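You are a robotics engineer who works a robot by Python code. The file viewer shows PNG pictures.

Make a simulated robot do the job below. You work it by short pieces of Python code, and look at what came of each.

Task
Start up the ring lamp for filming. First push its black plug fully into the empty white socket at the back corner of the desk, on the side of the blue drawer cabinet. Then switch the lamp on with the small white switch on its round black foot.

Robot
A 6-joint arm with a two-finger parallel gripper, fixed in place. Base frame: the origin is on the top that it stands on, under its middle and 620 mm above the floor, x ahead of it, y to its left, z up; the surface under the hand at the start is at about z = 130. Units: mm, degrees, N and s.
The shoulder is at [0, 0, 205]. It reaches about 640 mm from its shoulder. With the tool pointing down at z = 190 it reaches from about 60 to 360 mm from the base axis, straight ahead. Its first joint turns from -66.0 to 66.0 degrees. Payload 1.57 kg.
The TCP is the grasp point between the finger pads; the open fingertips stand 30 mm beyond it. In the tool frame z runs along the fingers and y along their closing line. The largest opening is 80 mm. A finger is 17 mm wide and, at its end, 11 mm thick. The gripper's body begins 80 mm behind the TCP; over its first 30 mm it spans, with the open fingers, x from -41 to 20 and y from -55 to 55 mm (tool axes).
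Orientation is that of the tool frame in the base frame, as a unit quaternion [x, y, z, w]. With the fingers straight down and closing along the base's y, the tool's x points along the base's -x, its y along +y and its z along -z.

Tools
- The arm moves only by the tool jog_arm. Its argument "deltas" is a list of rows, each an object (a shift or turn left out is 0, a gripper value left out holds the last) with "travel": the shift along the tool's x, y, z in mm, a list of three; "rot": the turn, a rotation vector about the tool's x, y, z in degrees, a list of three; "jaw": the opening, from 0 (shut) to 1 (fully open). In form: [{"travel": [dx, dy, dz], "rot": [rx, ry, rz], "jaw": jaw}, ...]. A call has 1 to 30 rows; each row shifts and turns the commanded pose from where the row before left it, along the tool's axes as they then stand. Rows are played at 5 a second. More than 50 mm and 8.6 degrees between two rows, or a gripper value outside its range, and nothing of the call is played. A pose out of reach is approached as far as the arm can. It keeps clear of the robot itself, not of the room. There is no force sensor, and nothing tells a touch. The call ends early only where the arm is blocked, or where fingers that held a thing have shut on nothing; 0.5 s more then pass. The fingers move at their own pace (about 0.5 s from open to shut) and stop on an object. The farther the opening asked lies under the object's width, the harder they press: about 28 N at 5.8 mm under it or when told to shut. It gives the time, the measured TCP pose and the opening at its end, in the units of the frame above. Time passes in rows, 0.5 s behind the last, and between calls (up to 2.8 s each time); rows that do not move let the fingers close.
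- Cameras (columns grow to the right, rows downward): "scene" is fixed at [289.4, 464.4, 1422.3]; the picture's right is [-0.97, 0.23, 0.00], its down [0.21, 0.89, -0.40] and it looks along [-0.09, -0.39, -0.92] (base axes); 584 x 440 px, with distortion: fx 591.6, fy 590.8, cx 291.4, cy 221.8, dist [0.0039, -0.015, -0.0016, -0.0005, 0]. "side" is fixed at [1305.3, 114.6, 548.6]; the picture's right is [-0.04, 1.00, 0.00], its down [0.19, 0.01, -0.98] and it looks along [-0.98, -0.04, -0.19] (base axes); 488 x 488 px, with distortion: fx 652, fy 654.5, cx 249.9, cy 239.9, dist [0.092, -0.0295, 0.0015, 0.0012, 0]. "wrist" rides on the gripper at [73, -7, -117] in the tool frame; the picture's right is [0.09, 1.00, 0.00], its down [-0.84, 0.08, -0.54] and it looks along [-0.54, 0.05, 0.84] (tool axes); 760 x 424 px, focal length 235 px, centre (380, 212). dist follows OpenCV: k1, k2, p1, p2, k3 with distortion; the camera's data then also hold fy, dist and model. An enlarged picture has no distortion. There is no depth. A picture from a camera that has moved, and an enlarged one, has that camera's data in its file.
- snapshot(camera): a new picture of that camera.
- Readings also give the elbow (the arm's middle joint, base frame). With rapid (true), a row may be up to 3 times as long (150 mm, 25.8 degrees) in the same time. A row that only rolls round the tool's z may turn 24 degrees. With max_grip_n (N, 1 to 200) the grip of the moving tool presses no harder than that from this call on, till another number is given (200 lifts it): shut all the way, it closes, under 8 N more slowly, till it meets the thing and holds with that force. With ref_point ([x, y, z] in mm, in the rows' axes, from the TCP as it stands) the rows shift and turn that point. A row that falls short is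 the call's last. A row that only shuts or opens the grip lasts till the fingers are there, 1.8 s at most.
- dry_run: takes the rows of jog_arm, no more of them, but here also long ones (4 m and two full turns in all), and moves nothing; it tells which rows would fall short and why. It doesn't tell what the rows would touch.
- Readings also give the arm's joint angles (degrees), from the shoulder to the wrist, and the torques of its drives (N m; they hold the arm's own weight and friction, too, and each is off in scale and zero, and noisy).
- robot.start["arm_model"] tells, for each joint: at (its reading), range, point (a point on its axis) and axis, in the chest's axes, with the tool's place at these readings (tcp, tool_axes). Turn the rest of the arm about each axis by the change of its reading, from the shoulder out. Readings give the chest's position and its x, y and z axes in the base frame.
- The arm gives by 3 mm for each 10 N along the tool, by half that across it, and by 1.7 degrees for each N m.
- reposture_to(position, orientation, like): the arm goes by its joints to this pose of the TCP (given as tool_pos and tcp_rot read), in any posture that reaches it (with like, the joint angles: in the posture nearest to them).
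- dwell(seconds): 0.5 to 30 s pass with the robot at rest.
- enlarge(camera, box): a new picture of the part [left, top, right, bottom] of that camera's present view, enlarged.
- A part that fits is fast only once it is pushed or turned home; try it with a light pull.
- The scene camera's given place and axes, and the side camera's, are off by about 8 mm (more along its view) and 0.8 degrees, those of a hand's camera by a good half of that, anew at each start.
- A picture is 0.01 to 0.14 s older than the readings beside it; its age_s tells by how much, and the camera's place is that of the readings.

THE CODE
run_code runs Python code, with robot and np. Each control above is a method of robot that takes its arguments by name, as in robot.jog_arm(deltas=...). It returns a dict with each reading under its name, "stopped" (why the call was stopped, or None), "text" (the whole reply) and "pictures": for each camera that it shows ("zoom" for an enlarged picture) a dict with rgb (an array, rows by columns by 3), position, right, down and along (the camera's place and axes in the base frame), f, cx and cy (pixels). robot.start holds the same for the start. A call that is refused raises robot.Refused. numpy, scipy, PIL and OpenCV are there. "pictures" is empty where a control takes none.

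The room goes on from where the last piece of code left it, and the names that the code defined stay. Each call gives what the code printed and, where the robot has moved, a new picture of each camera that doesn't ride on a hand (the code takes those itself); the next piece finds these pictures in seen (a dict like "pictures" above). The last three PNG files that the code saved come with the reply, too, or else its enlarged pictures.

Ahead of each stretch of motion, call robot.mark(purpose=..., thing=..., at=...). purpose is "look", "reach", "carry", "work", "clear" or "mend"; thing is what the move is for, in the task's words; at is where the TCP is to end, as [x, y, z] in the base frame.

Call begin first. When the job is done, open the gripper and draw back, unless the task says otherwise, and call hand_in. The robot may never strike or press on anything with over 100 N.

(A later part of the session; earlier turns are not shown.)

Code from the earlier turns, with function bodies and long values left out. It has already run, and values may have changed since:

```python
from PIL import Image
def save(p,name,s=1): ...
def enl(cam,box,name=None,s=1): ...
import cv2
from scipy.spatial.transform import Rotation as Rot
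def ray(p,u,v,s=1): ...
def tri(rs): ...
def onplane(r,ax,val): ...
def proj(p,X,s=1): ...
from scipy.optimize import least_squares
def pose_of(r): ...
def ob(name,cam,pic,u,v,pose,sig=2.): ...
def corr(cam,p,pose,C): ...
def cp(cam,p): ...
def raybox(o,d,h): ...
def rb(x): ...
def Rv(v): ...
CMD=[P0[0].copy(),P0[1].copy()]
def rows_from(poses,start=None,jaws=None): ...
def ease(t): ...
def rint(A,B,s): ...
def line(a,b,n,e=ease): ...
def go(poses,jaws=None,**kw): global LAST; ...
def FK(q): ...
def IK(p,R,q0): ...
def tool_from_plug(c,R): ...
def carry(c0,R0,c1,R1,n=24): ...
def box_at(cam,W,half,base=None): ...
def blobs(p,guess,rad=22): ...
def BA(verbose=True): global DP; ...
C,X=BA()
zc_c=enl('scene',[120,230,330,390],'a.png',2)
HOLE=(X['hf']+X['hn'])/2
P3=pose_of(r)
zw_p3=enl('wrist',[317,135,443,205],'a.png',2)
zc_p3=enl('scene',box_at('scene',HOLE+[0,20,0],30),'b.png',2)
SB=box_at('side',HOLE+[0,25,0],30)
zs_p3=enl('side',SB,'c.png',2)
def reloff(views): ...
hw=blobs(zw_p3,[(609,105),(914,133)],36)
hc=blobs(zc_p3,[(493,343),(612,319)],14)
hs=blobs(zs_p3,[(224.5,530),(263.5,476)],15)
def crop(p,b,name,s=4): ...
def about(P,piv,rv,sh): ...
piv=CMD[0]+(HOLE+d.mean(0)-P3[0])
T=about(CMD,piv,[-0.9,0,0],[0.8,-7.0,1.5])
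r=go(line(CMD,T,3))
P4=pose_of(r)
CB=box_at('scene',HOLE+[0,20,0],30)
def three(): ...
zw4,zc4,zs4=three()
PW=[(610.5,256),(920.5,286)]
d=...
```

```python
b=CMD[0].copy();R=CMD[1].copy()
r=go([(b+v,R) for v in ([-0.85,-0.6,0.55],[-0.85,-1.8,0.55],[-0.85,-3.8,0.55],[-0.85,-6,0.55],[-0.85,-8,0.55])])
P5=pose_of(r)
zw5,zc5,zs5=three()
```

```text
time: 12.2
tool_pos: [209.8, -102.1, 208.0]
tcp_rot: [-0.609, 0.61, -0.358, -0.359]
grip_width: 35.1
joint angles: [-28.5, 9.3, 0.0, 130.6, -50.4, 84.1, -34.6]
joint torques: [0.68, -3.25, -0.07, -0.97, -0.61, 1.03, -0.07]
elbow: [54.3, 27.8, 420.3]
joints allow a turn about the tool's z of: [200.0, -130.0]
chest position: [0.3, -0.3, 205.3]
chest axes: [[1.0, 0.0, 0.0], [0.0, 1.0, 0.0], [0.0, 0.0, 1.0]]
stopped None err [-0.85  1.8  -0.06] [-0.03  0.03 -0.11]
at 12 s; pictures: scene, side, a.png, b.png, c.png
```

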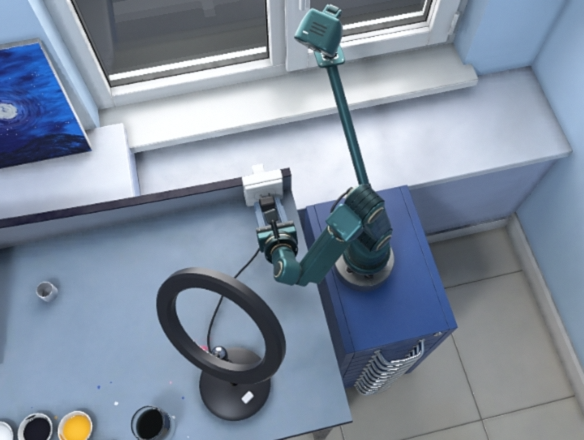

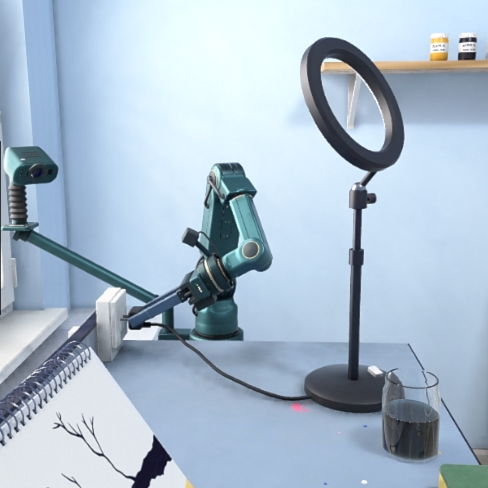

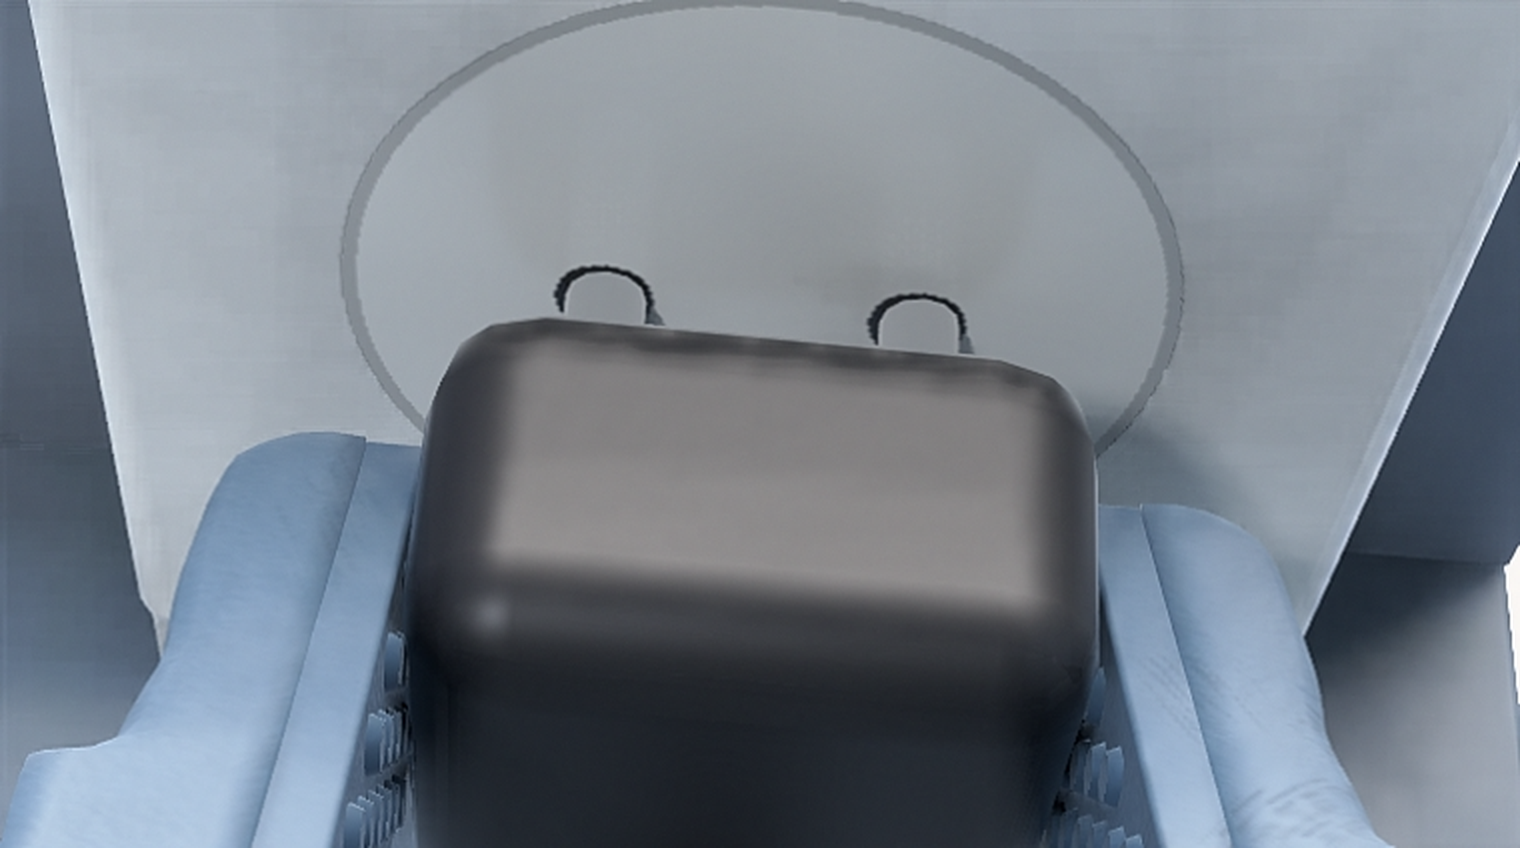

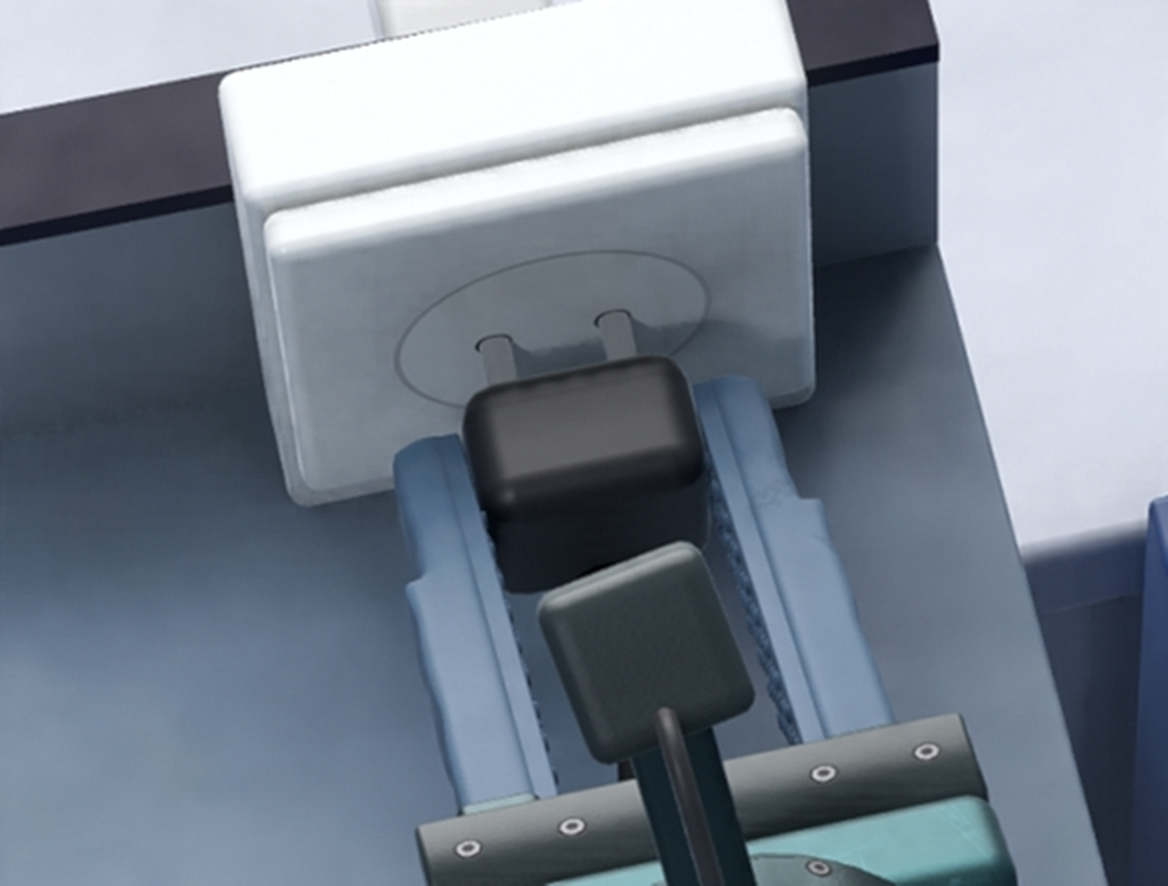

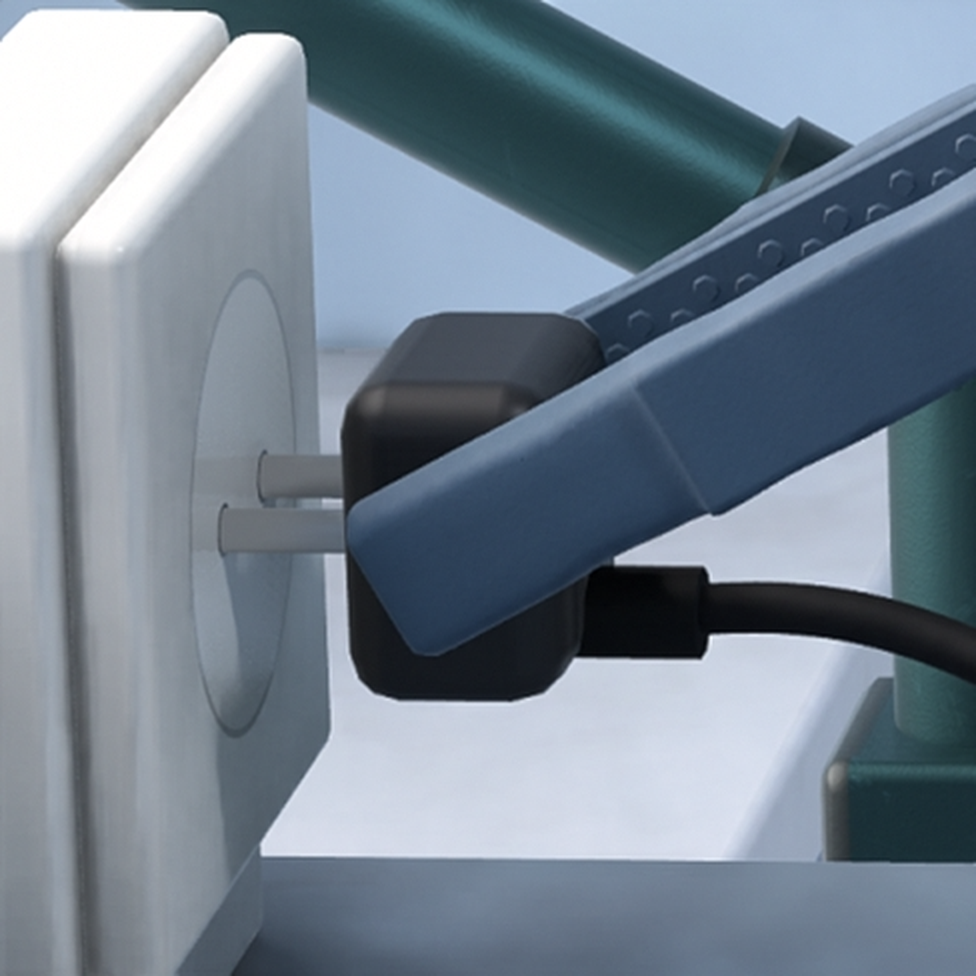

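```python
T=(CMD[0]+[0,-18.5,-0.8],CMD[1].copy())
r=go(line(CMD,T,8,e=lambda t:t))
P6=pose_of(r)
zw6,zc6,zs6=three()
```

```text
time: 14.4
tool_pos: [210.2, -114.6, 208.1]
tcp_rot: [-0.608, 0.613, -0.356, -0.358]
grip_width: 35.1
joint angles: [-24.9, 8.2, 0.0, 132.0, -52.7, 82.0, -35.8]
joint torques: [3.51, -2.79, -0.08, 0.46, -1.17, 1.78, -0.06]
elbow: [51.2, 22.4, 426.2]
joints allow a turn about the tool's z of: [200.0, -130.0]
chest position: [0.3, -0.3, 205.3]
chest axes: [[1.0, 0.0, 0.0], [0.0, 1.0, -0.0001], [0.0, 0.0001, 1.0]]
stopped None err [-0.45  7.8   0.84] [ 0.26 -0.07 -0.43]
at 14 s; pictures: scene, side, a.png, b.png, c.png
```

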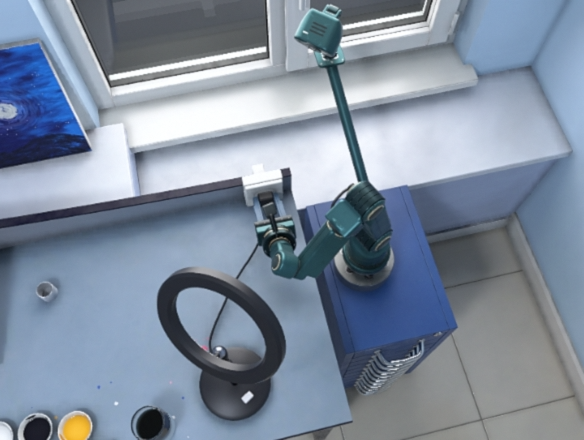

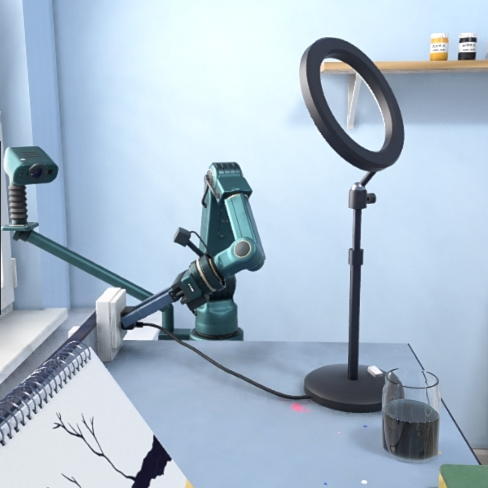

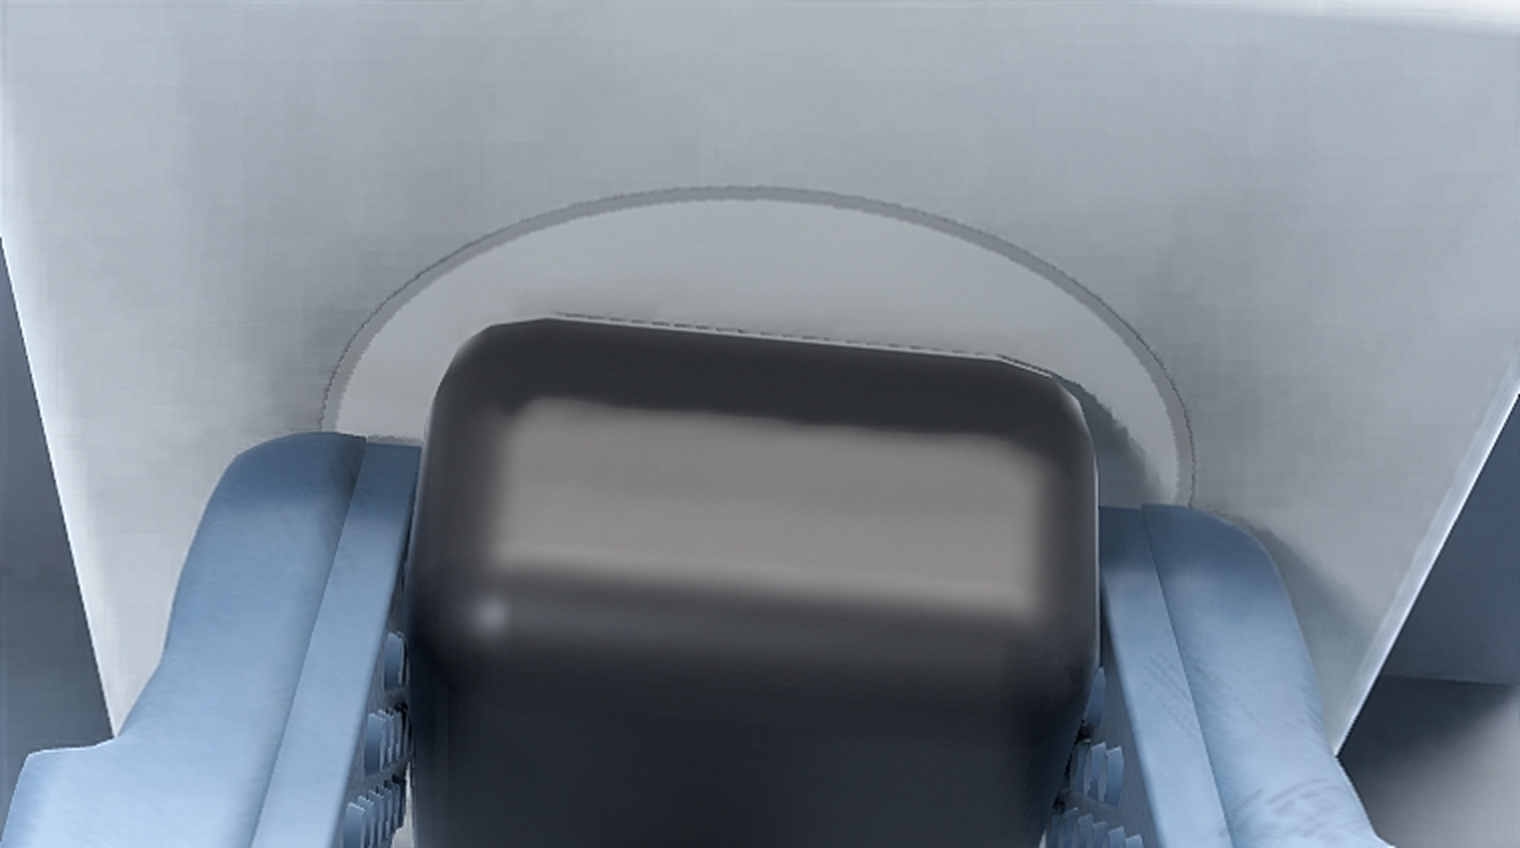

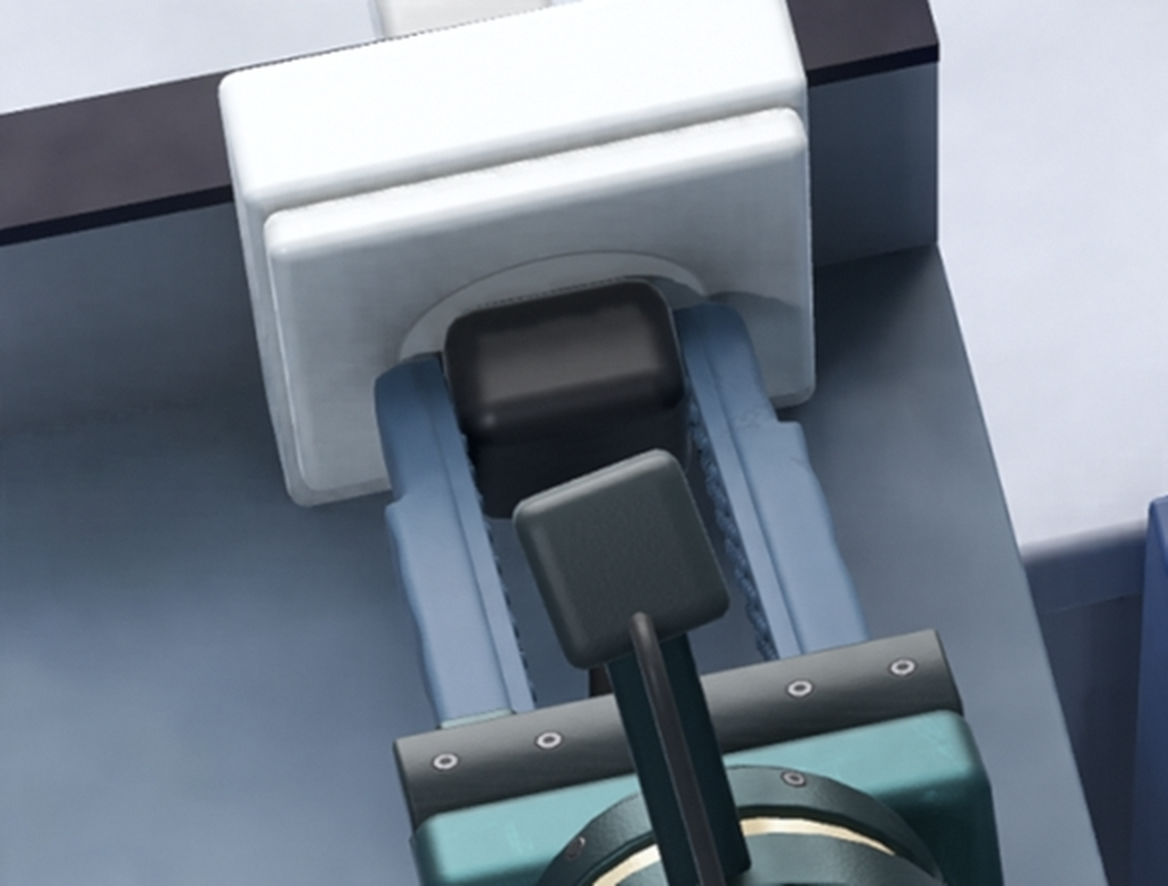

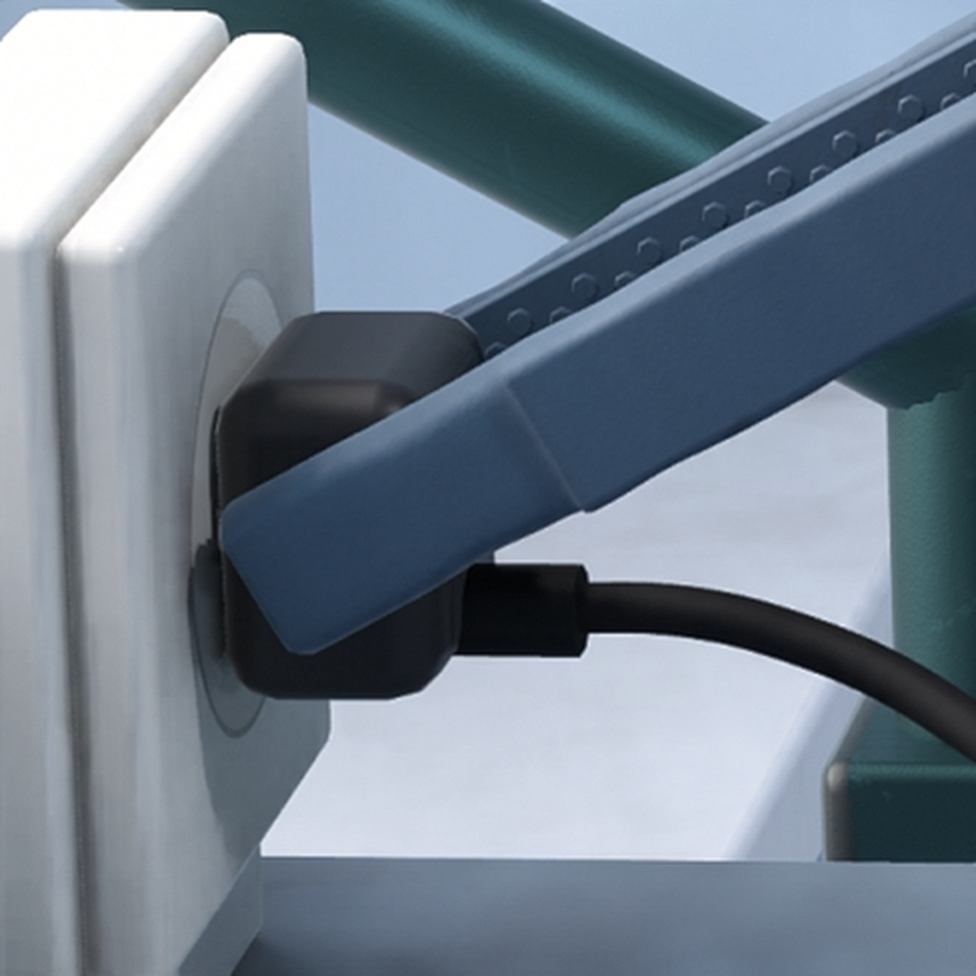

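```python
def shift(a,b,box):
    A=cv2.cvtColor(np.asarray(a['rgb']).astype('uint8'),cv2.COLOR_RGB2GRAY);B=cv2.cvtColor(np.asarray(b['rgb']).astype('uint8'),cv2.COLOR_RGB2GRAY)
    A=cv2.resize(A,None,fx=4,fy=4,interpolation=cv2.INTER_CUBIC);B=cv2.resize(B,None,fx=4,fy=4,interpolation=cv2.INTER_CUBIC)
    l,t,r_,b_=[2*x for x in box]
    m=cv2.matchTemplate(B,A[t:b_,l:r_],cv2.TM_CCOEFF_NORMED);_,v,_,loc=cv2.minMaxLoc(m)
    return (np.array(loc)-[l,t])/2,v
T=(CMD[0]+[0,-3.5,-0.7],CMD[1].copy())
r=go(line(CMD,T,2,e=lambda t:t))
zw7,zc7,zs7=three()
print(shift(zs6,zs7,[500,550,600,670]))
import os
os.remove('a.png');os.remove('b.png')
```

```text
time: 15.2
tool_pos: [210.0, -116.0, 207.6]
tcp_rot: [0.61, -0.61, 0.358, 0.358]
grip_width: 35.1
joint angles: [-24.8, 7.9, 0.0, 132.7, -53.2, 81.6, -35.6]
joint torques: [5.64, -2.76, -0.09, 1.41, -0.81, 2.33, -0.04]
elbow: [47.8, 21.9, 425.2]
joints allow a turn about the tool's z of: [200.0, -130.0]
chest position: [0.3, -0.3, 205.3]
chest axes: [[1.0, 0.0, 0.0], [0.0, 1.0, -0.0001], [0.0, 0.0001, 1.0]]
stopped None err [-0.65  9.9   1.04] [ 0.08 -0.    0.  ]
(array([-8.,  1.]), 0.9980818033218384)
at 15 s; pictures: scene, side, c.png
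```

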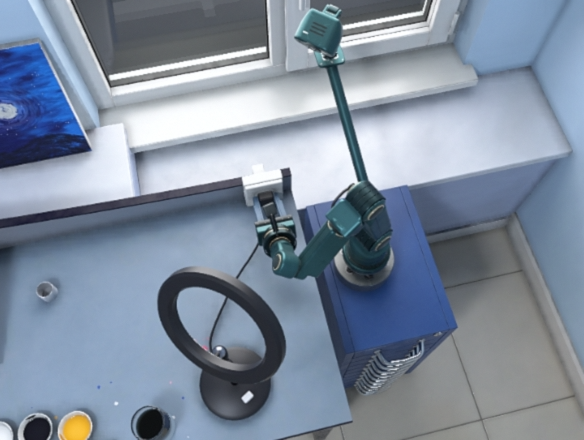

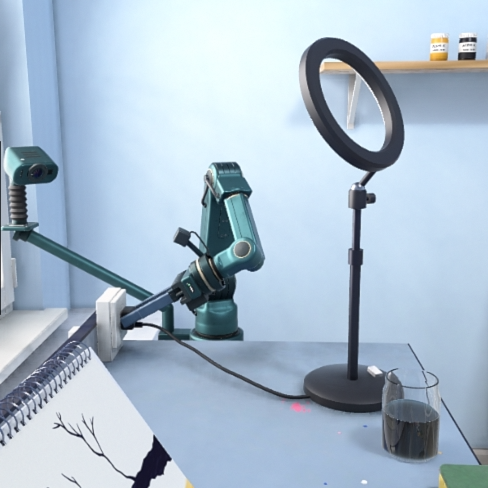

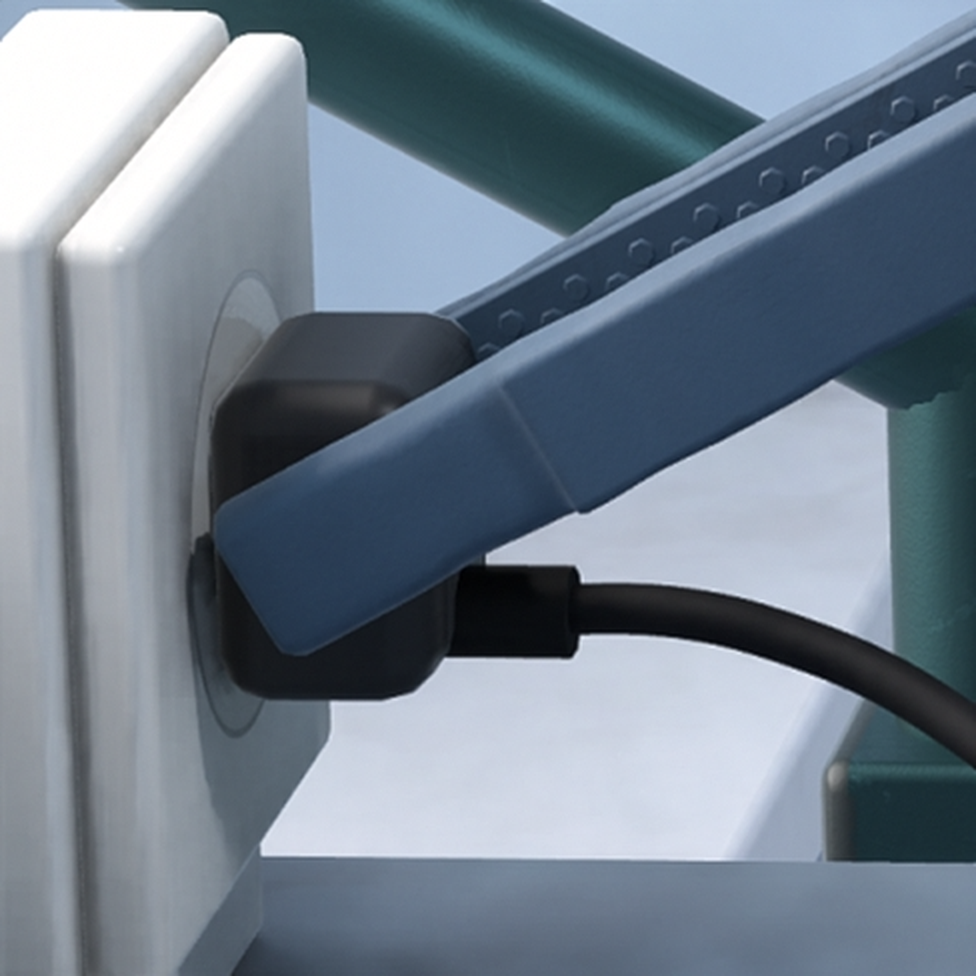

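```python
T=(CMD[0]+[0,8.0,1.6],CMD[1].copy())
robot.mark(purpose='work',thing='black plug, light pull to check it holds',at=[210,-115.5,207.6])
r=go(line(CMD,T,4))
zs8=enl('side',SB,'c.png',2)
print(shift(zs7,zs8,[500,550,600,670]))
```

```text
time: 16.2
tool_pos: [210.0, -116.0, 207.5]
tcp_rot: [-0.61, 0.61, -0.359, -0.358]
grip_width: 35.1
joint angles: [-24.9, 8.0, 0.0, 132.7, -53.2, 81.7, -35.5]
joint torques: [0.88, -2.87, -0.08, -1.3, -0.47, 1.29, -0.06]
elbow: [47.1, 22.0, 428.2]
joints allow a turn about the tool's z of: [200.0, -130.0]
chest position: [0.3, -0.3, 205.3]
chest axes: [[1.0, 0.0, 0.0], [0.0, 1.0, 0.0], [0.0, 0.0, 1.0]]
stopped None err [-0.65  1.9  -0.66] [ 0.01 -0.07  0.04]
(array([-0.5,  1.5]), 0.9987852573394775)
at 16 s; pictures: scene, side, c.png
```

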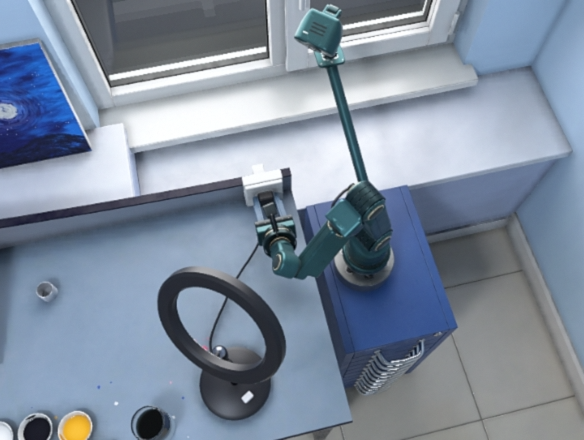

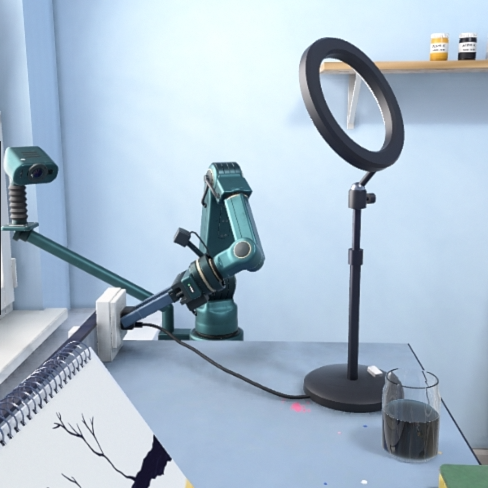

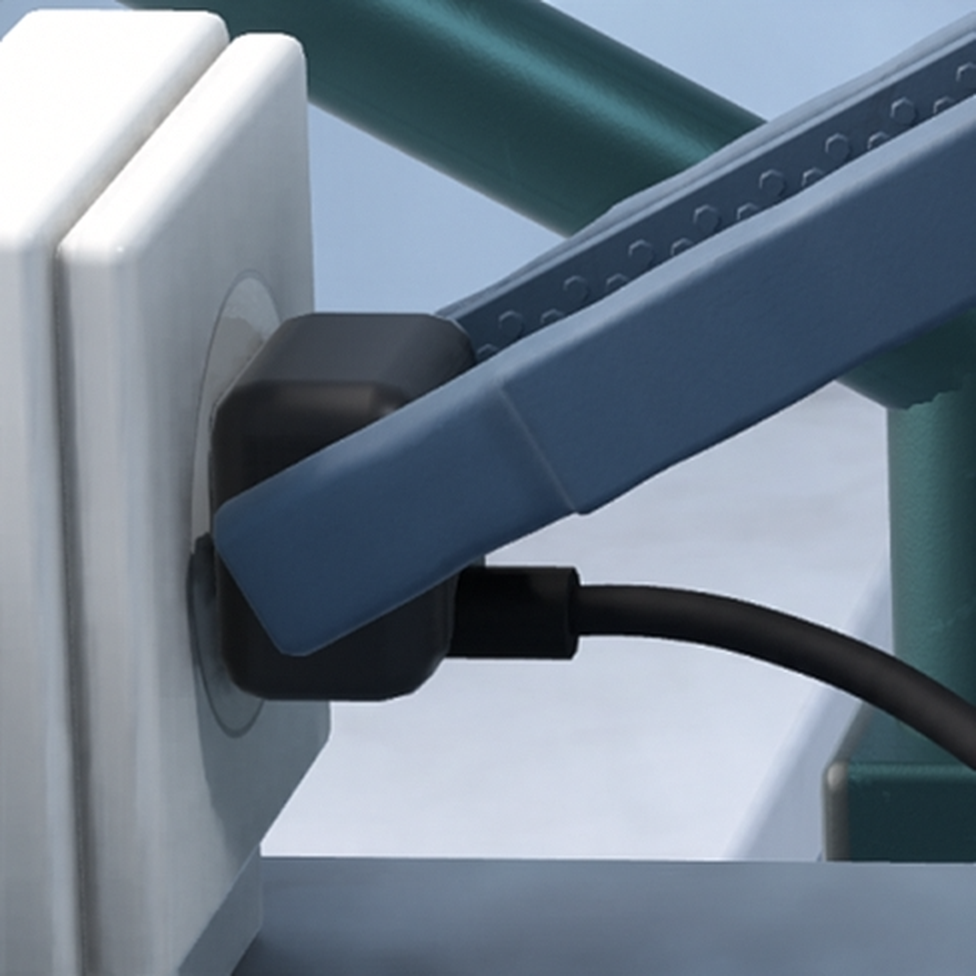

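```python
T=(CMD[0]+[0,2.9,0.4],CMD[1].copy())
r=go(line(CMD,T,2))
zs9=enl('side',SB,'c.png',2)
print(shift(zs7,zs9,[500,550,600,670]))
zs_sw2=enl('side',[350,345,400,395],'a.png',2)
zc_sw2=enl('scene',[214,372,280,422],'b.png',2)
```

```text
time: 16.9
tool_pos: [210.0, -115.9, 207.4]
tcp_rot: [-0.609, 0.609, -0.359, -0.359]
grip_width: 35.1
joint angles: [-24.9, 8.1, 0.0, 132.7, -53.3, 81.8, -35.3]
joint torques: [-1.28, -2.35, -0.09, -1.37, 0.13, 0.69, 0.03]
elbow: [47.1, 22.0, 428.2]
joints allow a turn about the tool's z of: [200.0, -130.0]
chest position: [0.3, -0.3, 205.3]
chest axes: [[1.0, 0.0, 0.0], [0.0, 1.0, 0.0], [0.0, 0.0, 1.0]]
stopped None err [-0.65 -0.9  -1.16] [-0.14 -0.    0.  ]
(array([-0.5,  1.5]), 0.9988726377487183)
at 17 s; pictures: scene, side, c.png, a.png, b.png
```

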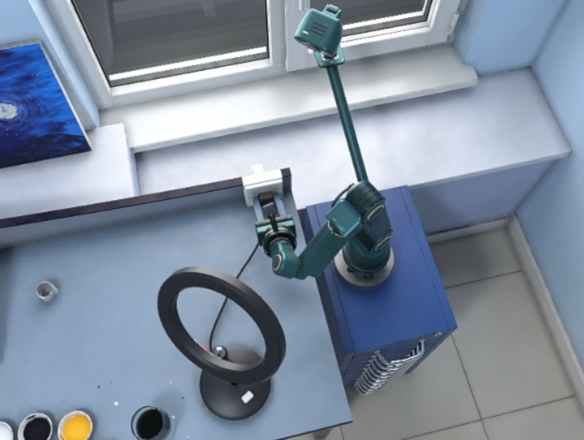

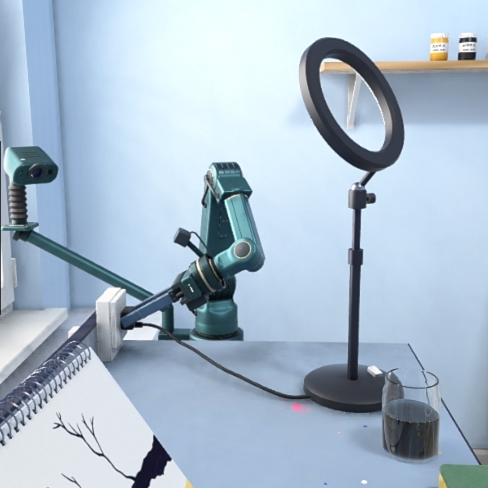

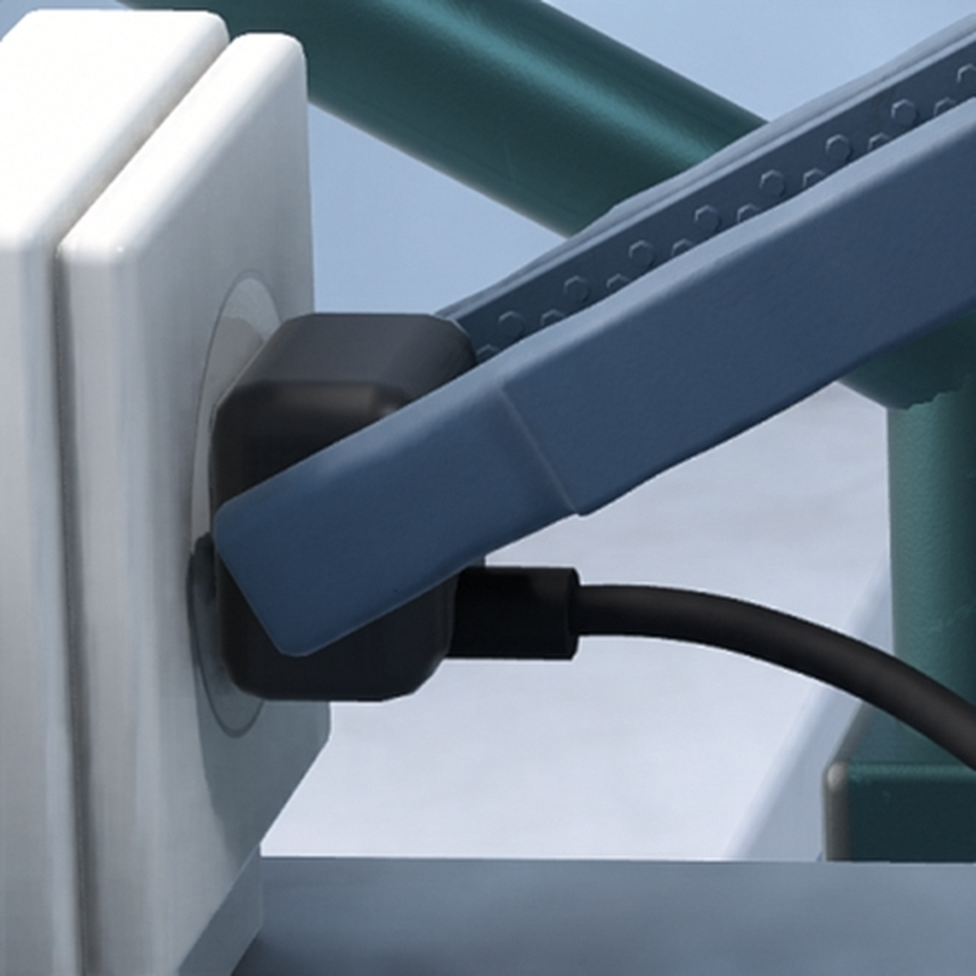

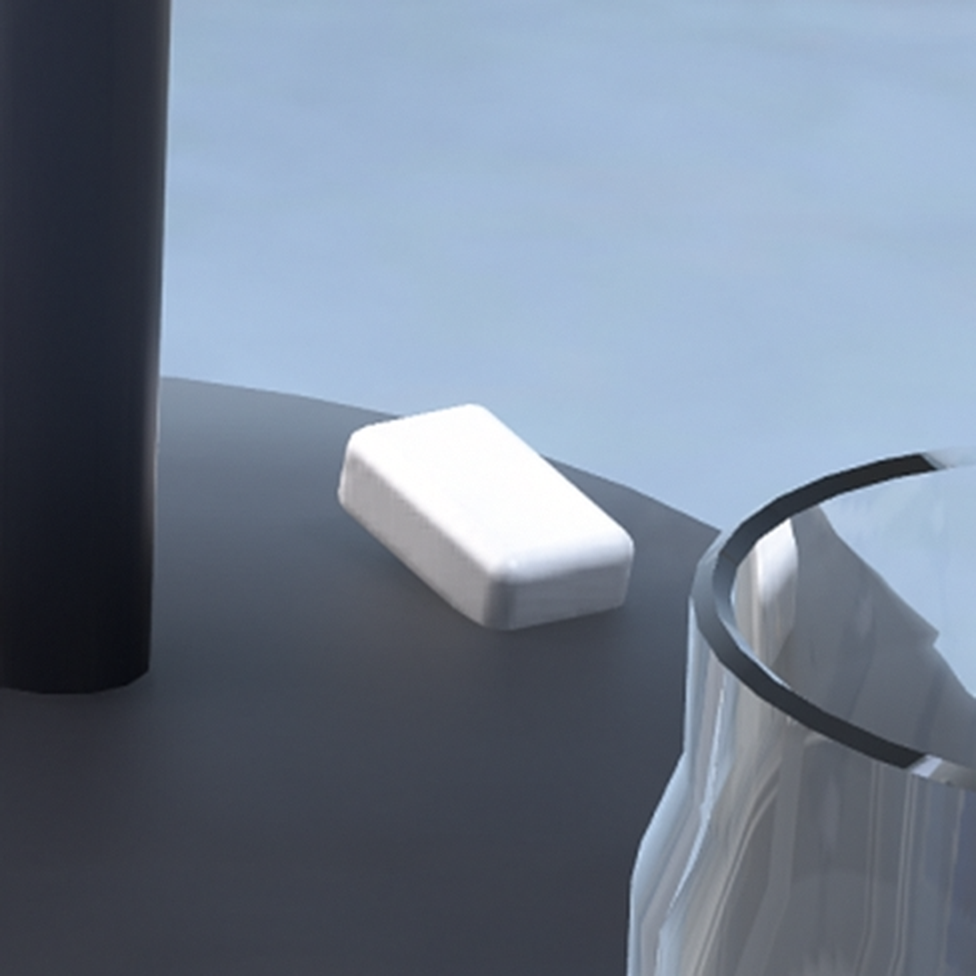

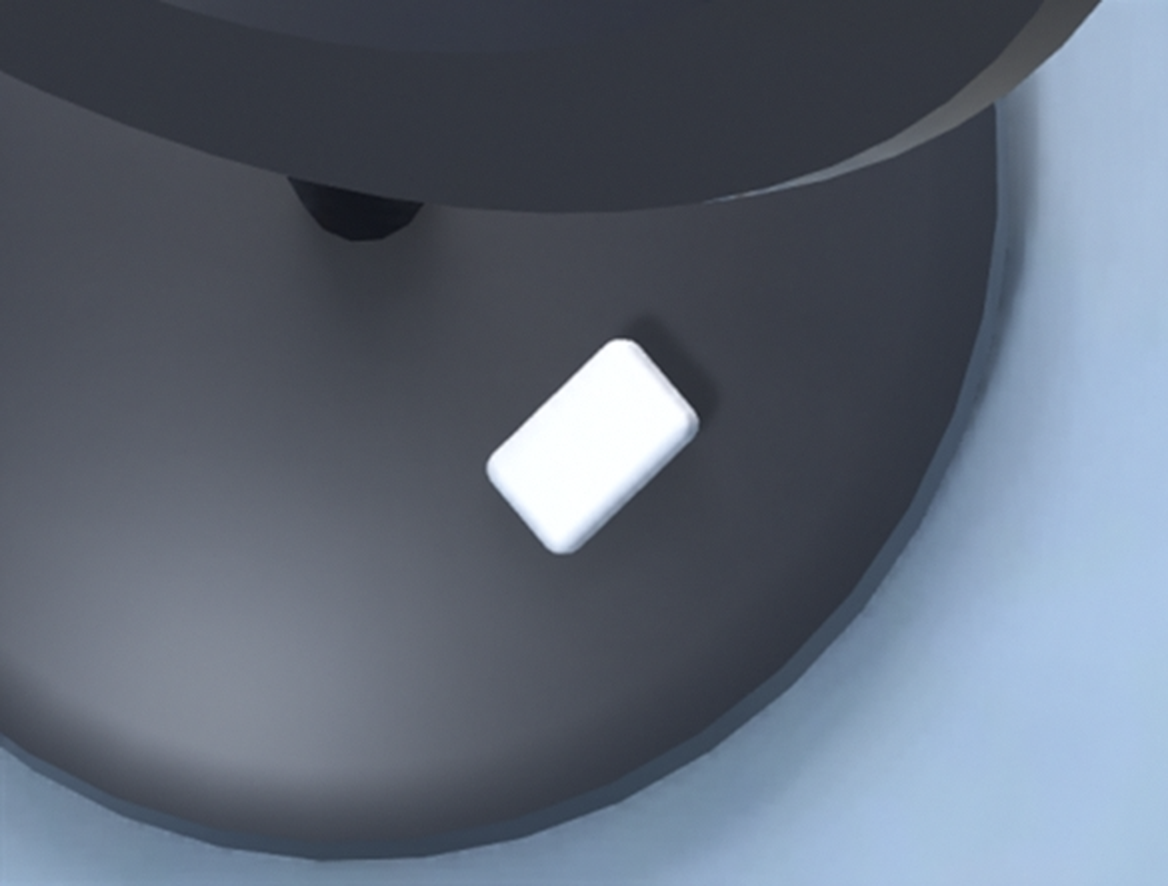

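```python
sil=[('side',zs_sw2,[(338,492),(348,442),(365,426),(420,414),(470,404),(490,411),(560,472),(632,540),(630,580),(622,606),(560,620),(505,630),(478,623),(410,565)]),
('scene',zc_sw2,[(620,338),(637,343),(668,381),(697,416),(694,438),(635,494),(575,550),(552,551),(520,514),(487,470),(492,455),(550,399)])]
rs=[ray(cp(c,p),u,v,2) for c,p,l in sil for u,v in l]
def rb2(x):
    R=Rv([0,0,x[3]])@Rv([0,x[4],0])
    return [raybox(R.T@(o-x[:3]),R.T@d,x[5:8]/2-x[8])-x[8] for o,d in rs]
s=least_squares(rb2,[339,274,154,30,12,22,14,6,1.5]);print(s.x,np.abs(s.fun).max())
SW=s.x;Rs=Rv([0,0,SW[3]])@Rv([0,SW[4],0])
for e in(-1,1): print('end',SW[:3]+Rs@[e*SW[5]/2,0,SW[7]/2])
S_=cp('side',seen['side']);C_=cp('scene',seen['scene'])
print('ball',tri([ray(S_,358.5,188),ray(cp('scene',zc_c),552,678,2)]))
print('knob',tri([ray(S_,372,198),ray(cp('scene',zc_c),618,735,2)]))
zs_r=enl('side',[250,25,450,225],'a.png',2)
zc_r=enl('scene',[130,255,320,399],'b.png',2)
```

```text
[339.16 274.94 154.09  28.23  11.2   21.86  13.96   7.16   1.64] 0.22510786714914044
end [330.33 270.2  159.73]
end [349.22 280.34 155.48]
ball (array([358.19, 238.23, 441.15]), [1.0, 1.0])
knob (array([343.79, 257.93, 425.32]), [3.4, 3.4])
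at 17 s; pictures: a.png, b.png
```

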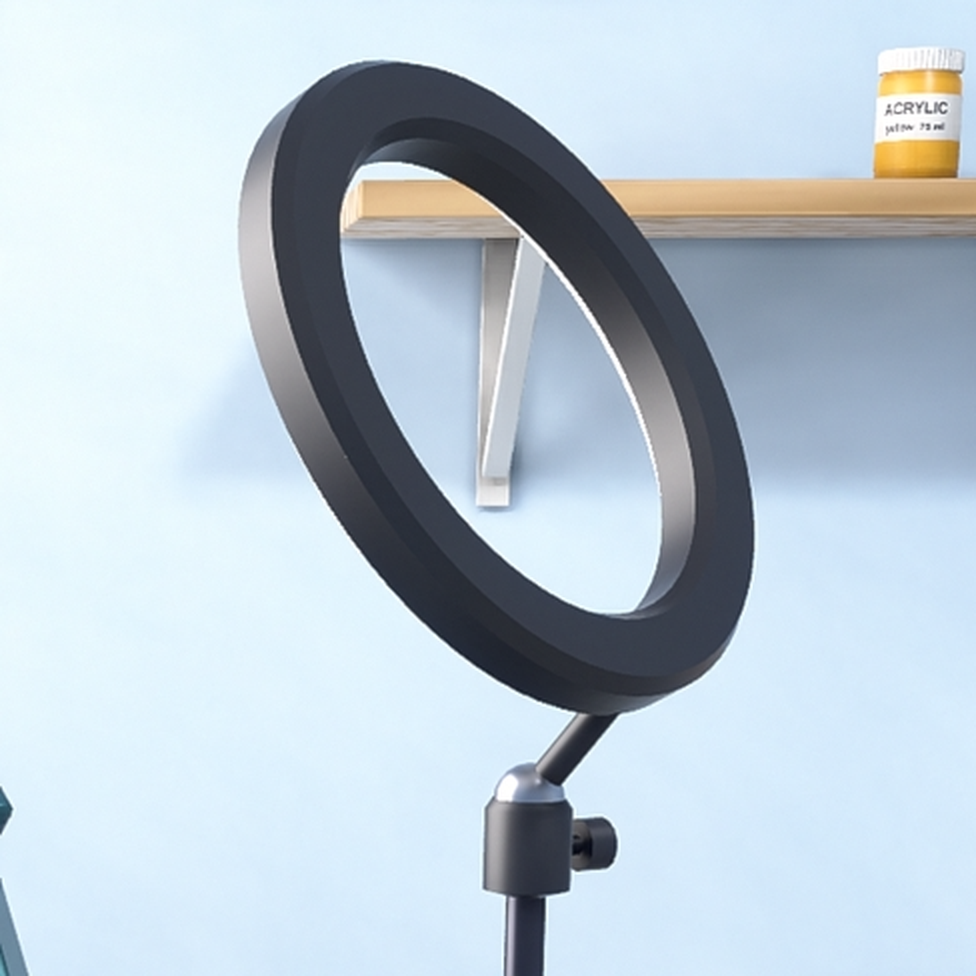

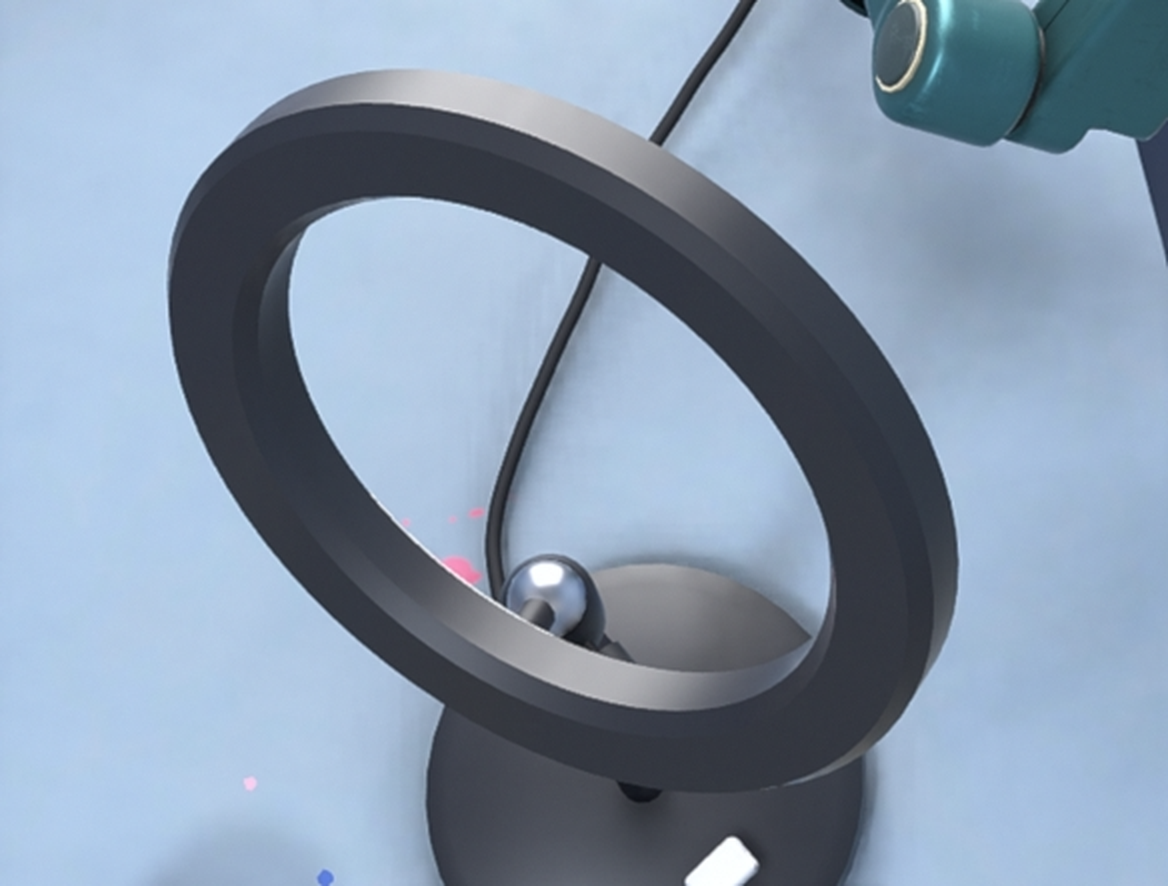

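```python
az=np.radians(SW[3]);t=np.radians(30)
h=np.array([np.cos(az),np.sin(az),0]);up=np.array([0,0,1.])
tz=h*np.sin(t)-up*np.cos(t);tx=-h*np.cos(t)-up*np.sin(t);R_sw=np.stack([tx,np.cross(tz,tx),tz],1)
EDGE=np.array([8.3,0,30])
PT=SW[:3]+Rs@[-7.8,0,SW[7]/2];print(PT)
TOUCH=(PT-R_sw@EDGE,R_sw);ABOVE=(TOUCH[0]+[0,0,14],R_sw)
REL=(CMD[0]+[0,-1.5,-0.4],CMD[1].copy())
BACK=(REL[0]-REL[1][:,2]*40+[0,0,8],REL[1])
qa=IK(*BACK,np.array(LAST['joint angles']));qr=IK(*REL,qa);qd=IK(*ABOVE,np.array([-45,20,0,100,0,30,0.]));qc=IK(ABOVE[0]+[0,0,50]-h*35,R_sw,qd)
qb=qa+(qa-qr)*0.8;qb[1]-=8
print(qa,qb,qc,qd)
ringc=np.array([355,228,560.]);nrm=np.array([.45,.65,.6]);nrm/=np.linalg.norm(nrm);e1=np.cross(nrm,up);e1/=np.linalg.norm(e1);e2=np.cross(nrm,e1)
lamp=np.array([ringc+115*(np.cos(u)*e1+np.sin(u)*e2) for u in np.linspace(0,6.28,60)]+[[359,237.5,z] for z in range(150,460,5)]+[[343,262,425]])
def clear(q):
    p,R,pts=FK(q)
    hand=np.array([p+R@[x,y,z] for x,y,z in [(0,0,30),(0,15,0),(0,-15,0),(0,15,-40),(0,-15,-40),(-41,17,-80),(-41,-17,-80),(-20,55,-80),(-20,-55,-80),(20,55,-80),(20,-55,-80),(95,-7,-117),(-41,0,-130)]])
    arm=np.concatenate([np.linspace(pts[3],pts[4],5),np.linspace(pts[4],pts[5],8),np.linspace(pts[5],pts[6],4)])
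    f=lambda A:np.linalg.norm(A[:,None]-lamp[None],axis=2).min()
    return round(f(hand)),round(f(arm)),round(hand[:,2].min())
n=25;sweep=[]
for i in range(1,n+1):
    u=i/n;s_=0.55*ease(u)+0.45*(1-(1-u)**2)
    q=(1-s_)**3*qa+3*s_*(1-s_)**2*qb+3*s_*s_*(1-s_)*qc+s_**3*qd
    p,R,_=FK(q);R=Rot.from_matrix(R).as_matrix();sweep.append((p,R));print(p,q,clear(q))
sweep[-1]=ABOVE
rows=rows_from([REL,BACK]+sweep)
print([(round(np.linalg.norm(r['travel'])),round(np.linalg.norm(r['rot']),1)) for r in rows])
print(robot.dry_run(deltas=rows)['text'])
```

```text
[333.03 271.65 159.12]
[-33.43   7.6   -0.   123.47 -46.88  92.49 -39.03] [-40.29  -0.73  -0.   116.13 -41.79 101.07 -41.84] [-53.    16.43   0.    76.72 -14.01  59.94  28.9 ] [-50.32  25.72   0.    77.21 -14.25  49.81  28.67]
[210.3  -77.8  239.13] [-34.23   6.76  -0.   122.51 -46.21  93.25 -39.04] (235, 199, 224)
[211.23 -72.13 241.19] [-35.16   6.09  -0.   121.16 -45.27  93.63 -38.39] (231, 198, 226)
[213.69 -64.19 241.62] [-36.2    5.62   0.   119.43 -44.06  93.54 -36.98] (225, 197, 225)
[217.79 -53.66 240.46] [-37.34   5.4    0.   117.29 -42.56  92.95 -34.78] (217, 195, 223)
[223.52 -40.23 237.91] [-38.56   5.44   0.   114.78 -40.8   91.82 -31.8 ] (206, 192, 219)
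[230.72 -23.7  234.31] [-39.85   5.77   0.   111.93 -38.8   90.16 -28.07] (193, 189, 214)
[239.1   -4.03 230.15] [-41.17   6.37   0.   108.81 -36.6   88.01 -23.69] (179, 185, 208)
[248.23  18.61 225.94] [-42.49   7.22   0.   105.49 -34.26  85.44 -18.8 ] (164, 180, 202)
[257.65  43.75 222.2 ] [-43.79   8.3    0.   102.05 -31.84  82.5  -13.53] (149, 176, 197)
[266.9   70.68 219.28] [-45.04   9.57   0.    98.59 -29.4   79.31  -8.05] (133, 170, 193)
[275.6   98.49 217.4 ] [-46.2   11.     0.    95.2  -27.01  75.96  -2.55] (115, 160, 190)
[283.48 126.15 216.55] [-47.26  12.52   0.    91.96 -24.73  72.55   2.81] (97, 150, 189)
[290.44 152.66 216.53] [-48.18  14.11   0.    88.96 -22.61  69.18   7.86] (82, 142, 189)
[296.48 177.12 216.99] [-48.97  15.71   0.    86.26 -20.7   65.95  12.48] (69, 134, 189)
[301.71 198.86 217.53] [-49.6   17.27   0.    83.92 -19.04  62.93  16.54] (58, 127, 190)
[306.24 217.44 217.78] [-50.07  18.77   0.    81.95 -17.64  60.19  20.  ] (44, 122, 191)
[310.23 232.68 217.46] [-50.4   20.16   0.    80.37 -16.52  57.77  22.8 ] (36, 118, 191)
[313.75 244.63 216.42] [-50.6   21.43   0.    79.17 -15.67  55.69  24.97] (35, 114, 190)
[316.87 253.52 214.69] [-50.68  22.54   0.    78.31 -15.05  53.97  26.54] (35, 111, 188)
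[319.58 259.74 212.41] [-50.67  23.5    0.    77.75 -14.65  52.58  27.58] (34, 108, 186)
[321.87 263.76 209.85] [-50.61  24.29   0.    77.42 -14.41  51.52  28.21] (33, 106, 184)
[323.7  266.1  207.34] [-50.51  24.91   0.    77.27 -14.3   50.74  28.52] (32, 104, 181)
[325.04 267.31 205.21] [-50.41  25.35   0.    77.21 -14.26  50.21  28.65] (32, 103, 179)
[325.87 267.82 203.77] [-50.34  25.62   0.    77.21 -14.25  49.91  28.67] (31, 102, 178)
[326.15 267.96 203.25] [-50.32  25.72   0.    77.21 -14.25  49.81  28.67] (31, 101, 177)
[(2, np.float64(0.0)), (44, np.float64(0.0)), (5, np.float64(1.3)), (6, np.float64(2.2)), (8, np.float64(3.3)), (11, np.float64(4.4)), (15, np.float64(5.4)), (18, np.float64(6.4)), (22, np.float64(7.2)), (25, np.float64(7.8)), (27, np.float64(8.2)), (29, np.float64(8.4)), (29, np.float64(8.4)), (29, np.float64(8.1)), (27, np.float64(7.6)), (25, np.float64(7.0)), (22, np.float64(6.1)), (19, np.float64(5.2)), (16, np.float64(4.3)), (13, np.float64(3.3)), (10, np.float64(2.4)), (7, np.float64(1.6)), (5, np.float64(1.0)), (4, np.float64(0.5)), (3, np.float64(0.2)), (2, np.float64(0.1)), (1, np.float64(0.0))]
every row is in reach
at 17 s; pictures: scene, side
```

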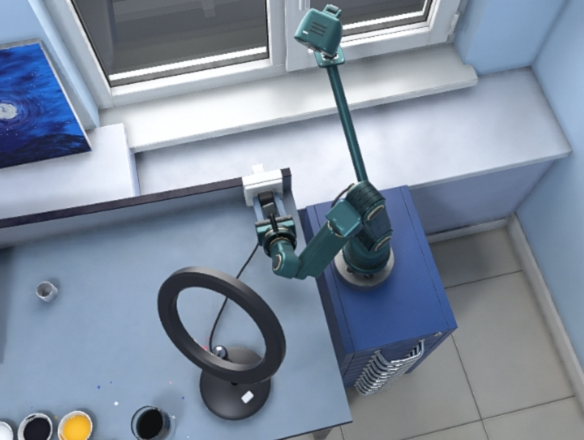

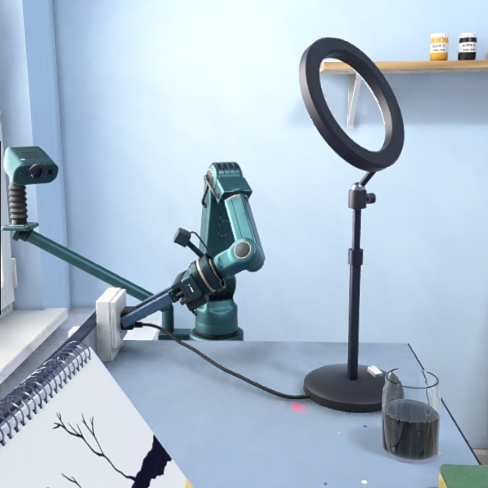

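```python
robot.mark(purpose='clear',thing='black plug',at=BACK[0].round(1).tolist())
r=go([REL,REL]+line(REL,BACK,5),jaws=[None,.68]+[None]*5)
zw10,zc10,zs10=three()
print(shift(zs7,zs10,[500,550,600,670]))
```

```text
time: 19.1
tool_pos: [210.1, -80.7, 235.5]
tcp_rot: [-0.609, 0.609, -0.359, -0.359]
grip_width: 54.2
joint angles: [-33.7, 7.7, 0.0, 123.5, -46.8, 92.6, -38.8]
joint torques: [-0.58, -2.57, -0.04, -1.94, -0.57, 0.71, -0.04]
elbow: [42.7, 32.8, 428.4]
joints allow a turn about the tool's z of: [210.0, -130.0]
chest position: [0.3, -0.3, 205.3]
chest axes: [[1.0, 0.0, 0.0], [0.0, 1.0, 0.0], [0.0, 0.0, 1.0]]
stopped None err [-0.55  0.84 -0.11] [-0.14 -0.    0.  ]
(array([-0.5,  1.5]), 0.9987902641296387)
at 19 s; pictures: scene, side, a.png, b.png, c.png
```

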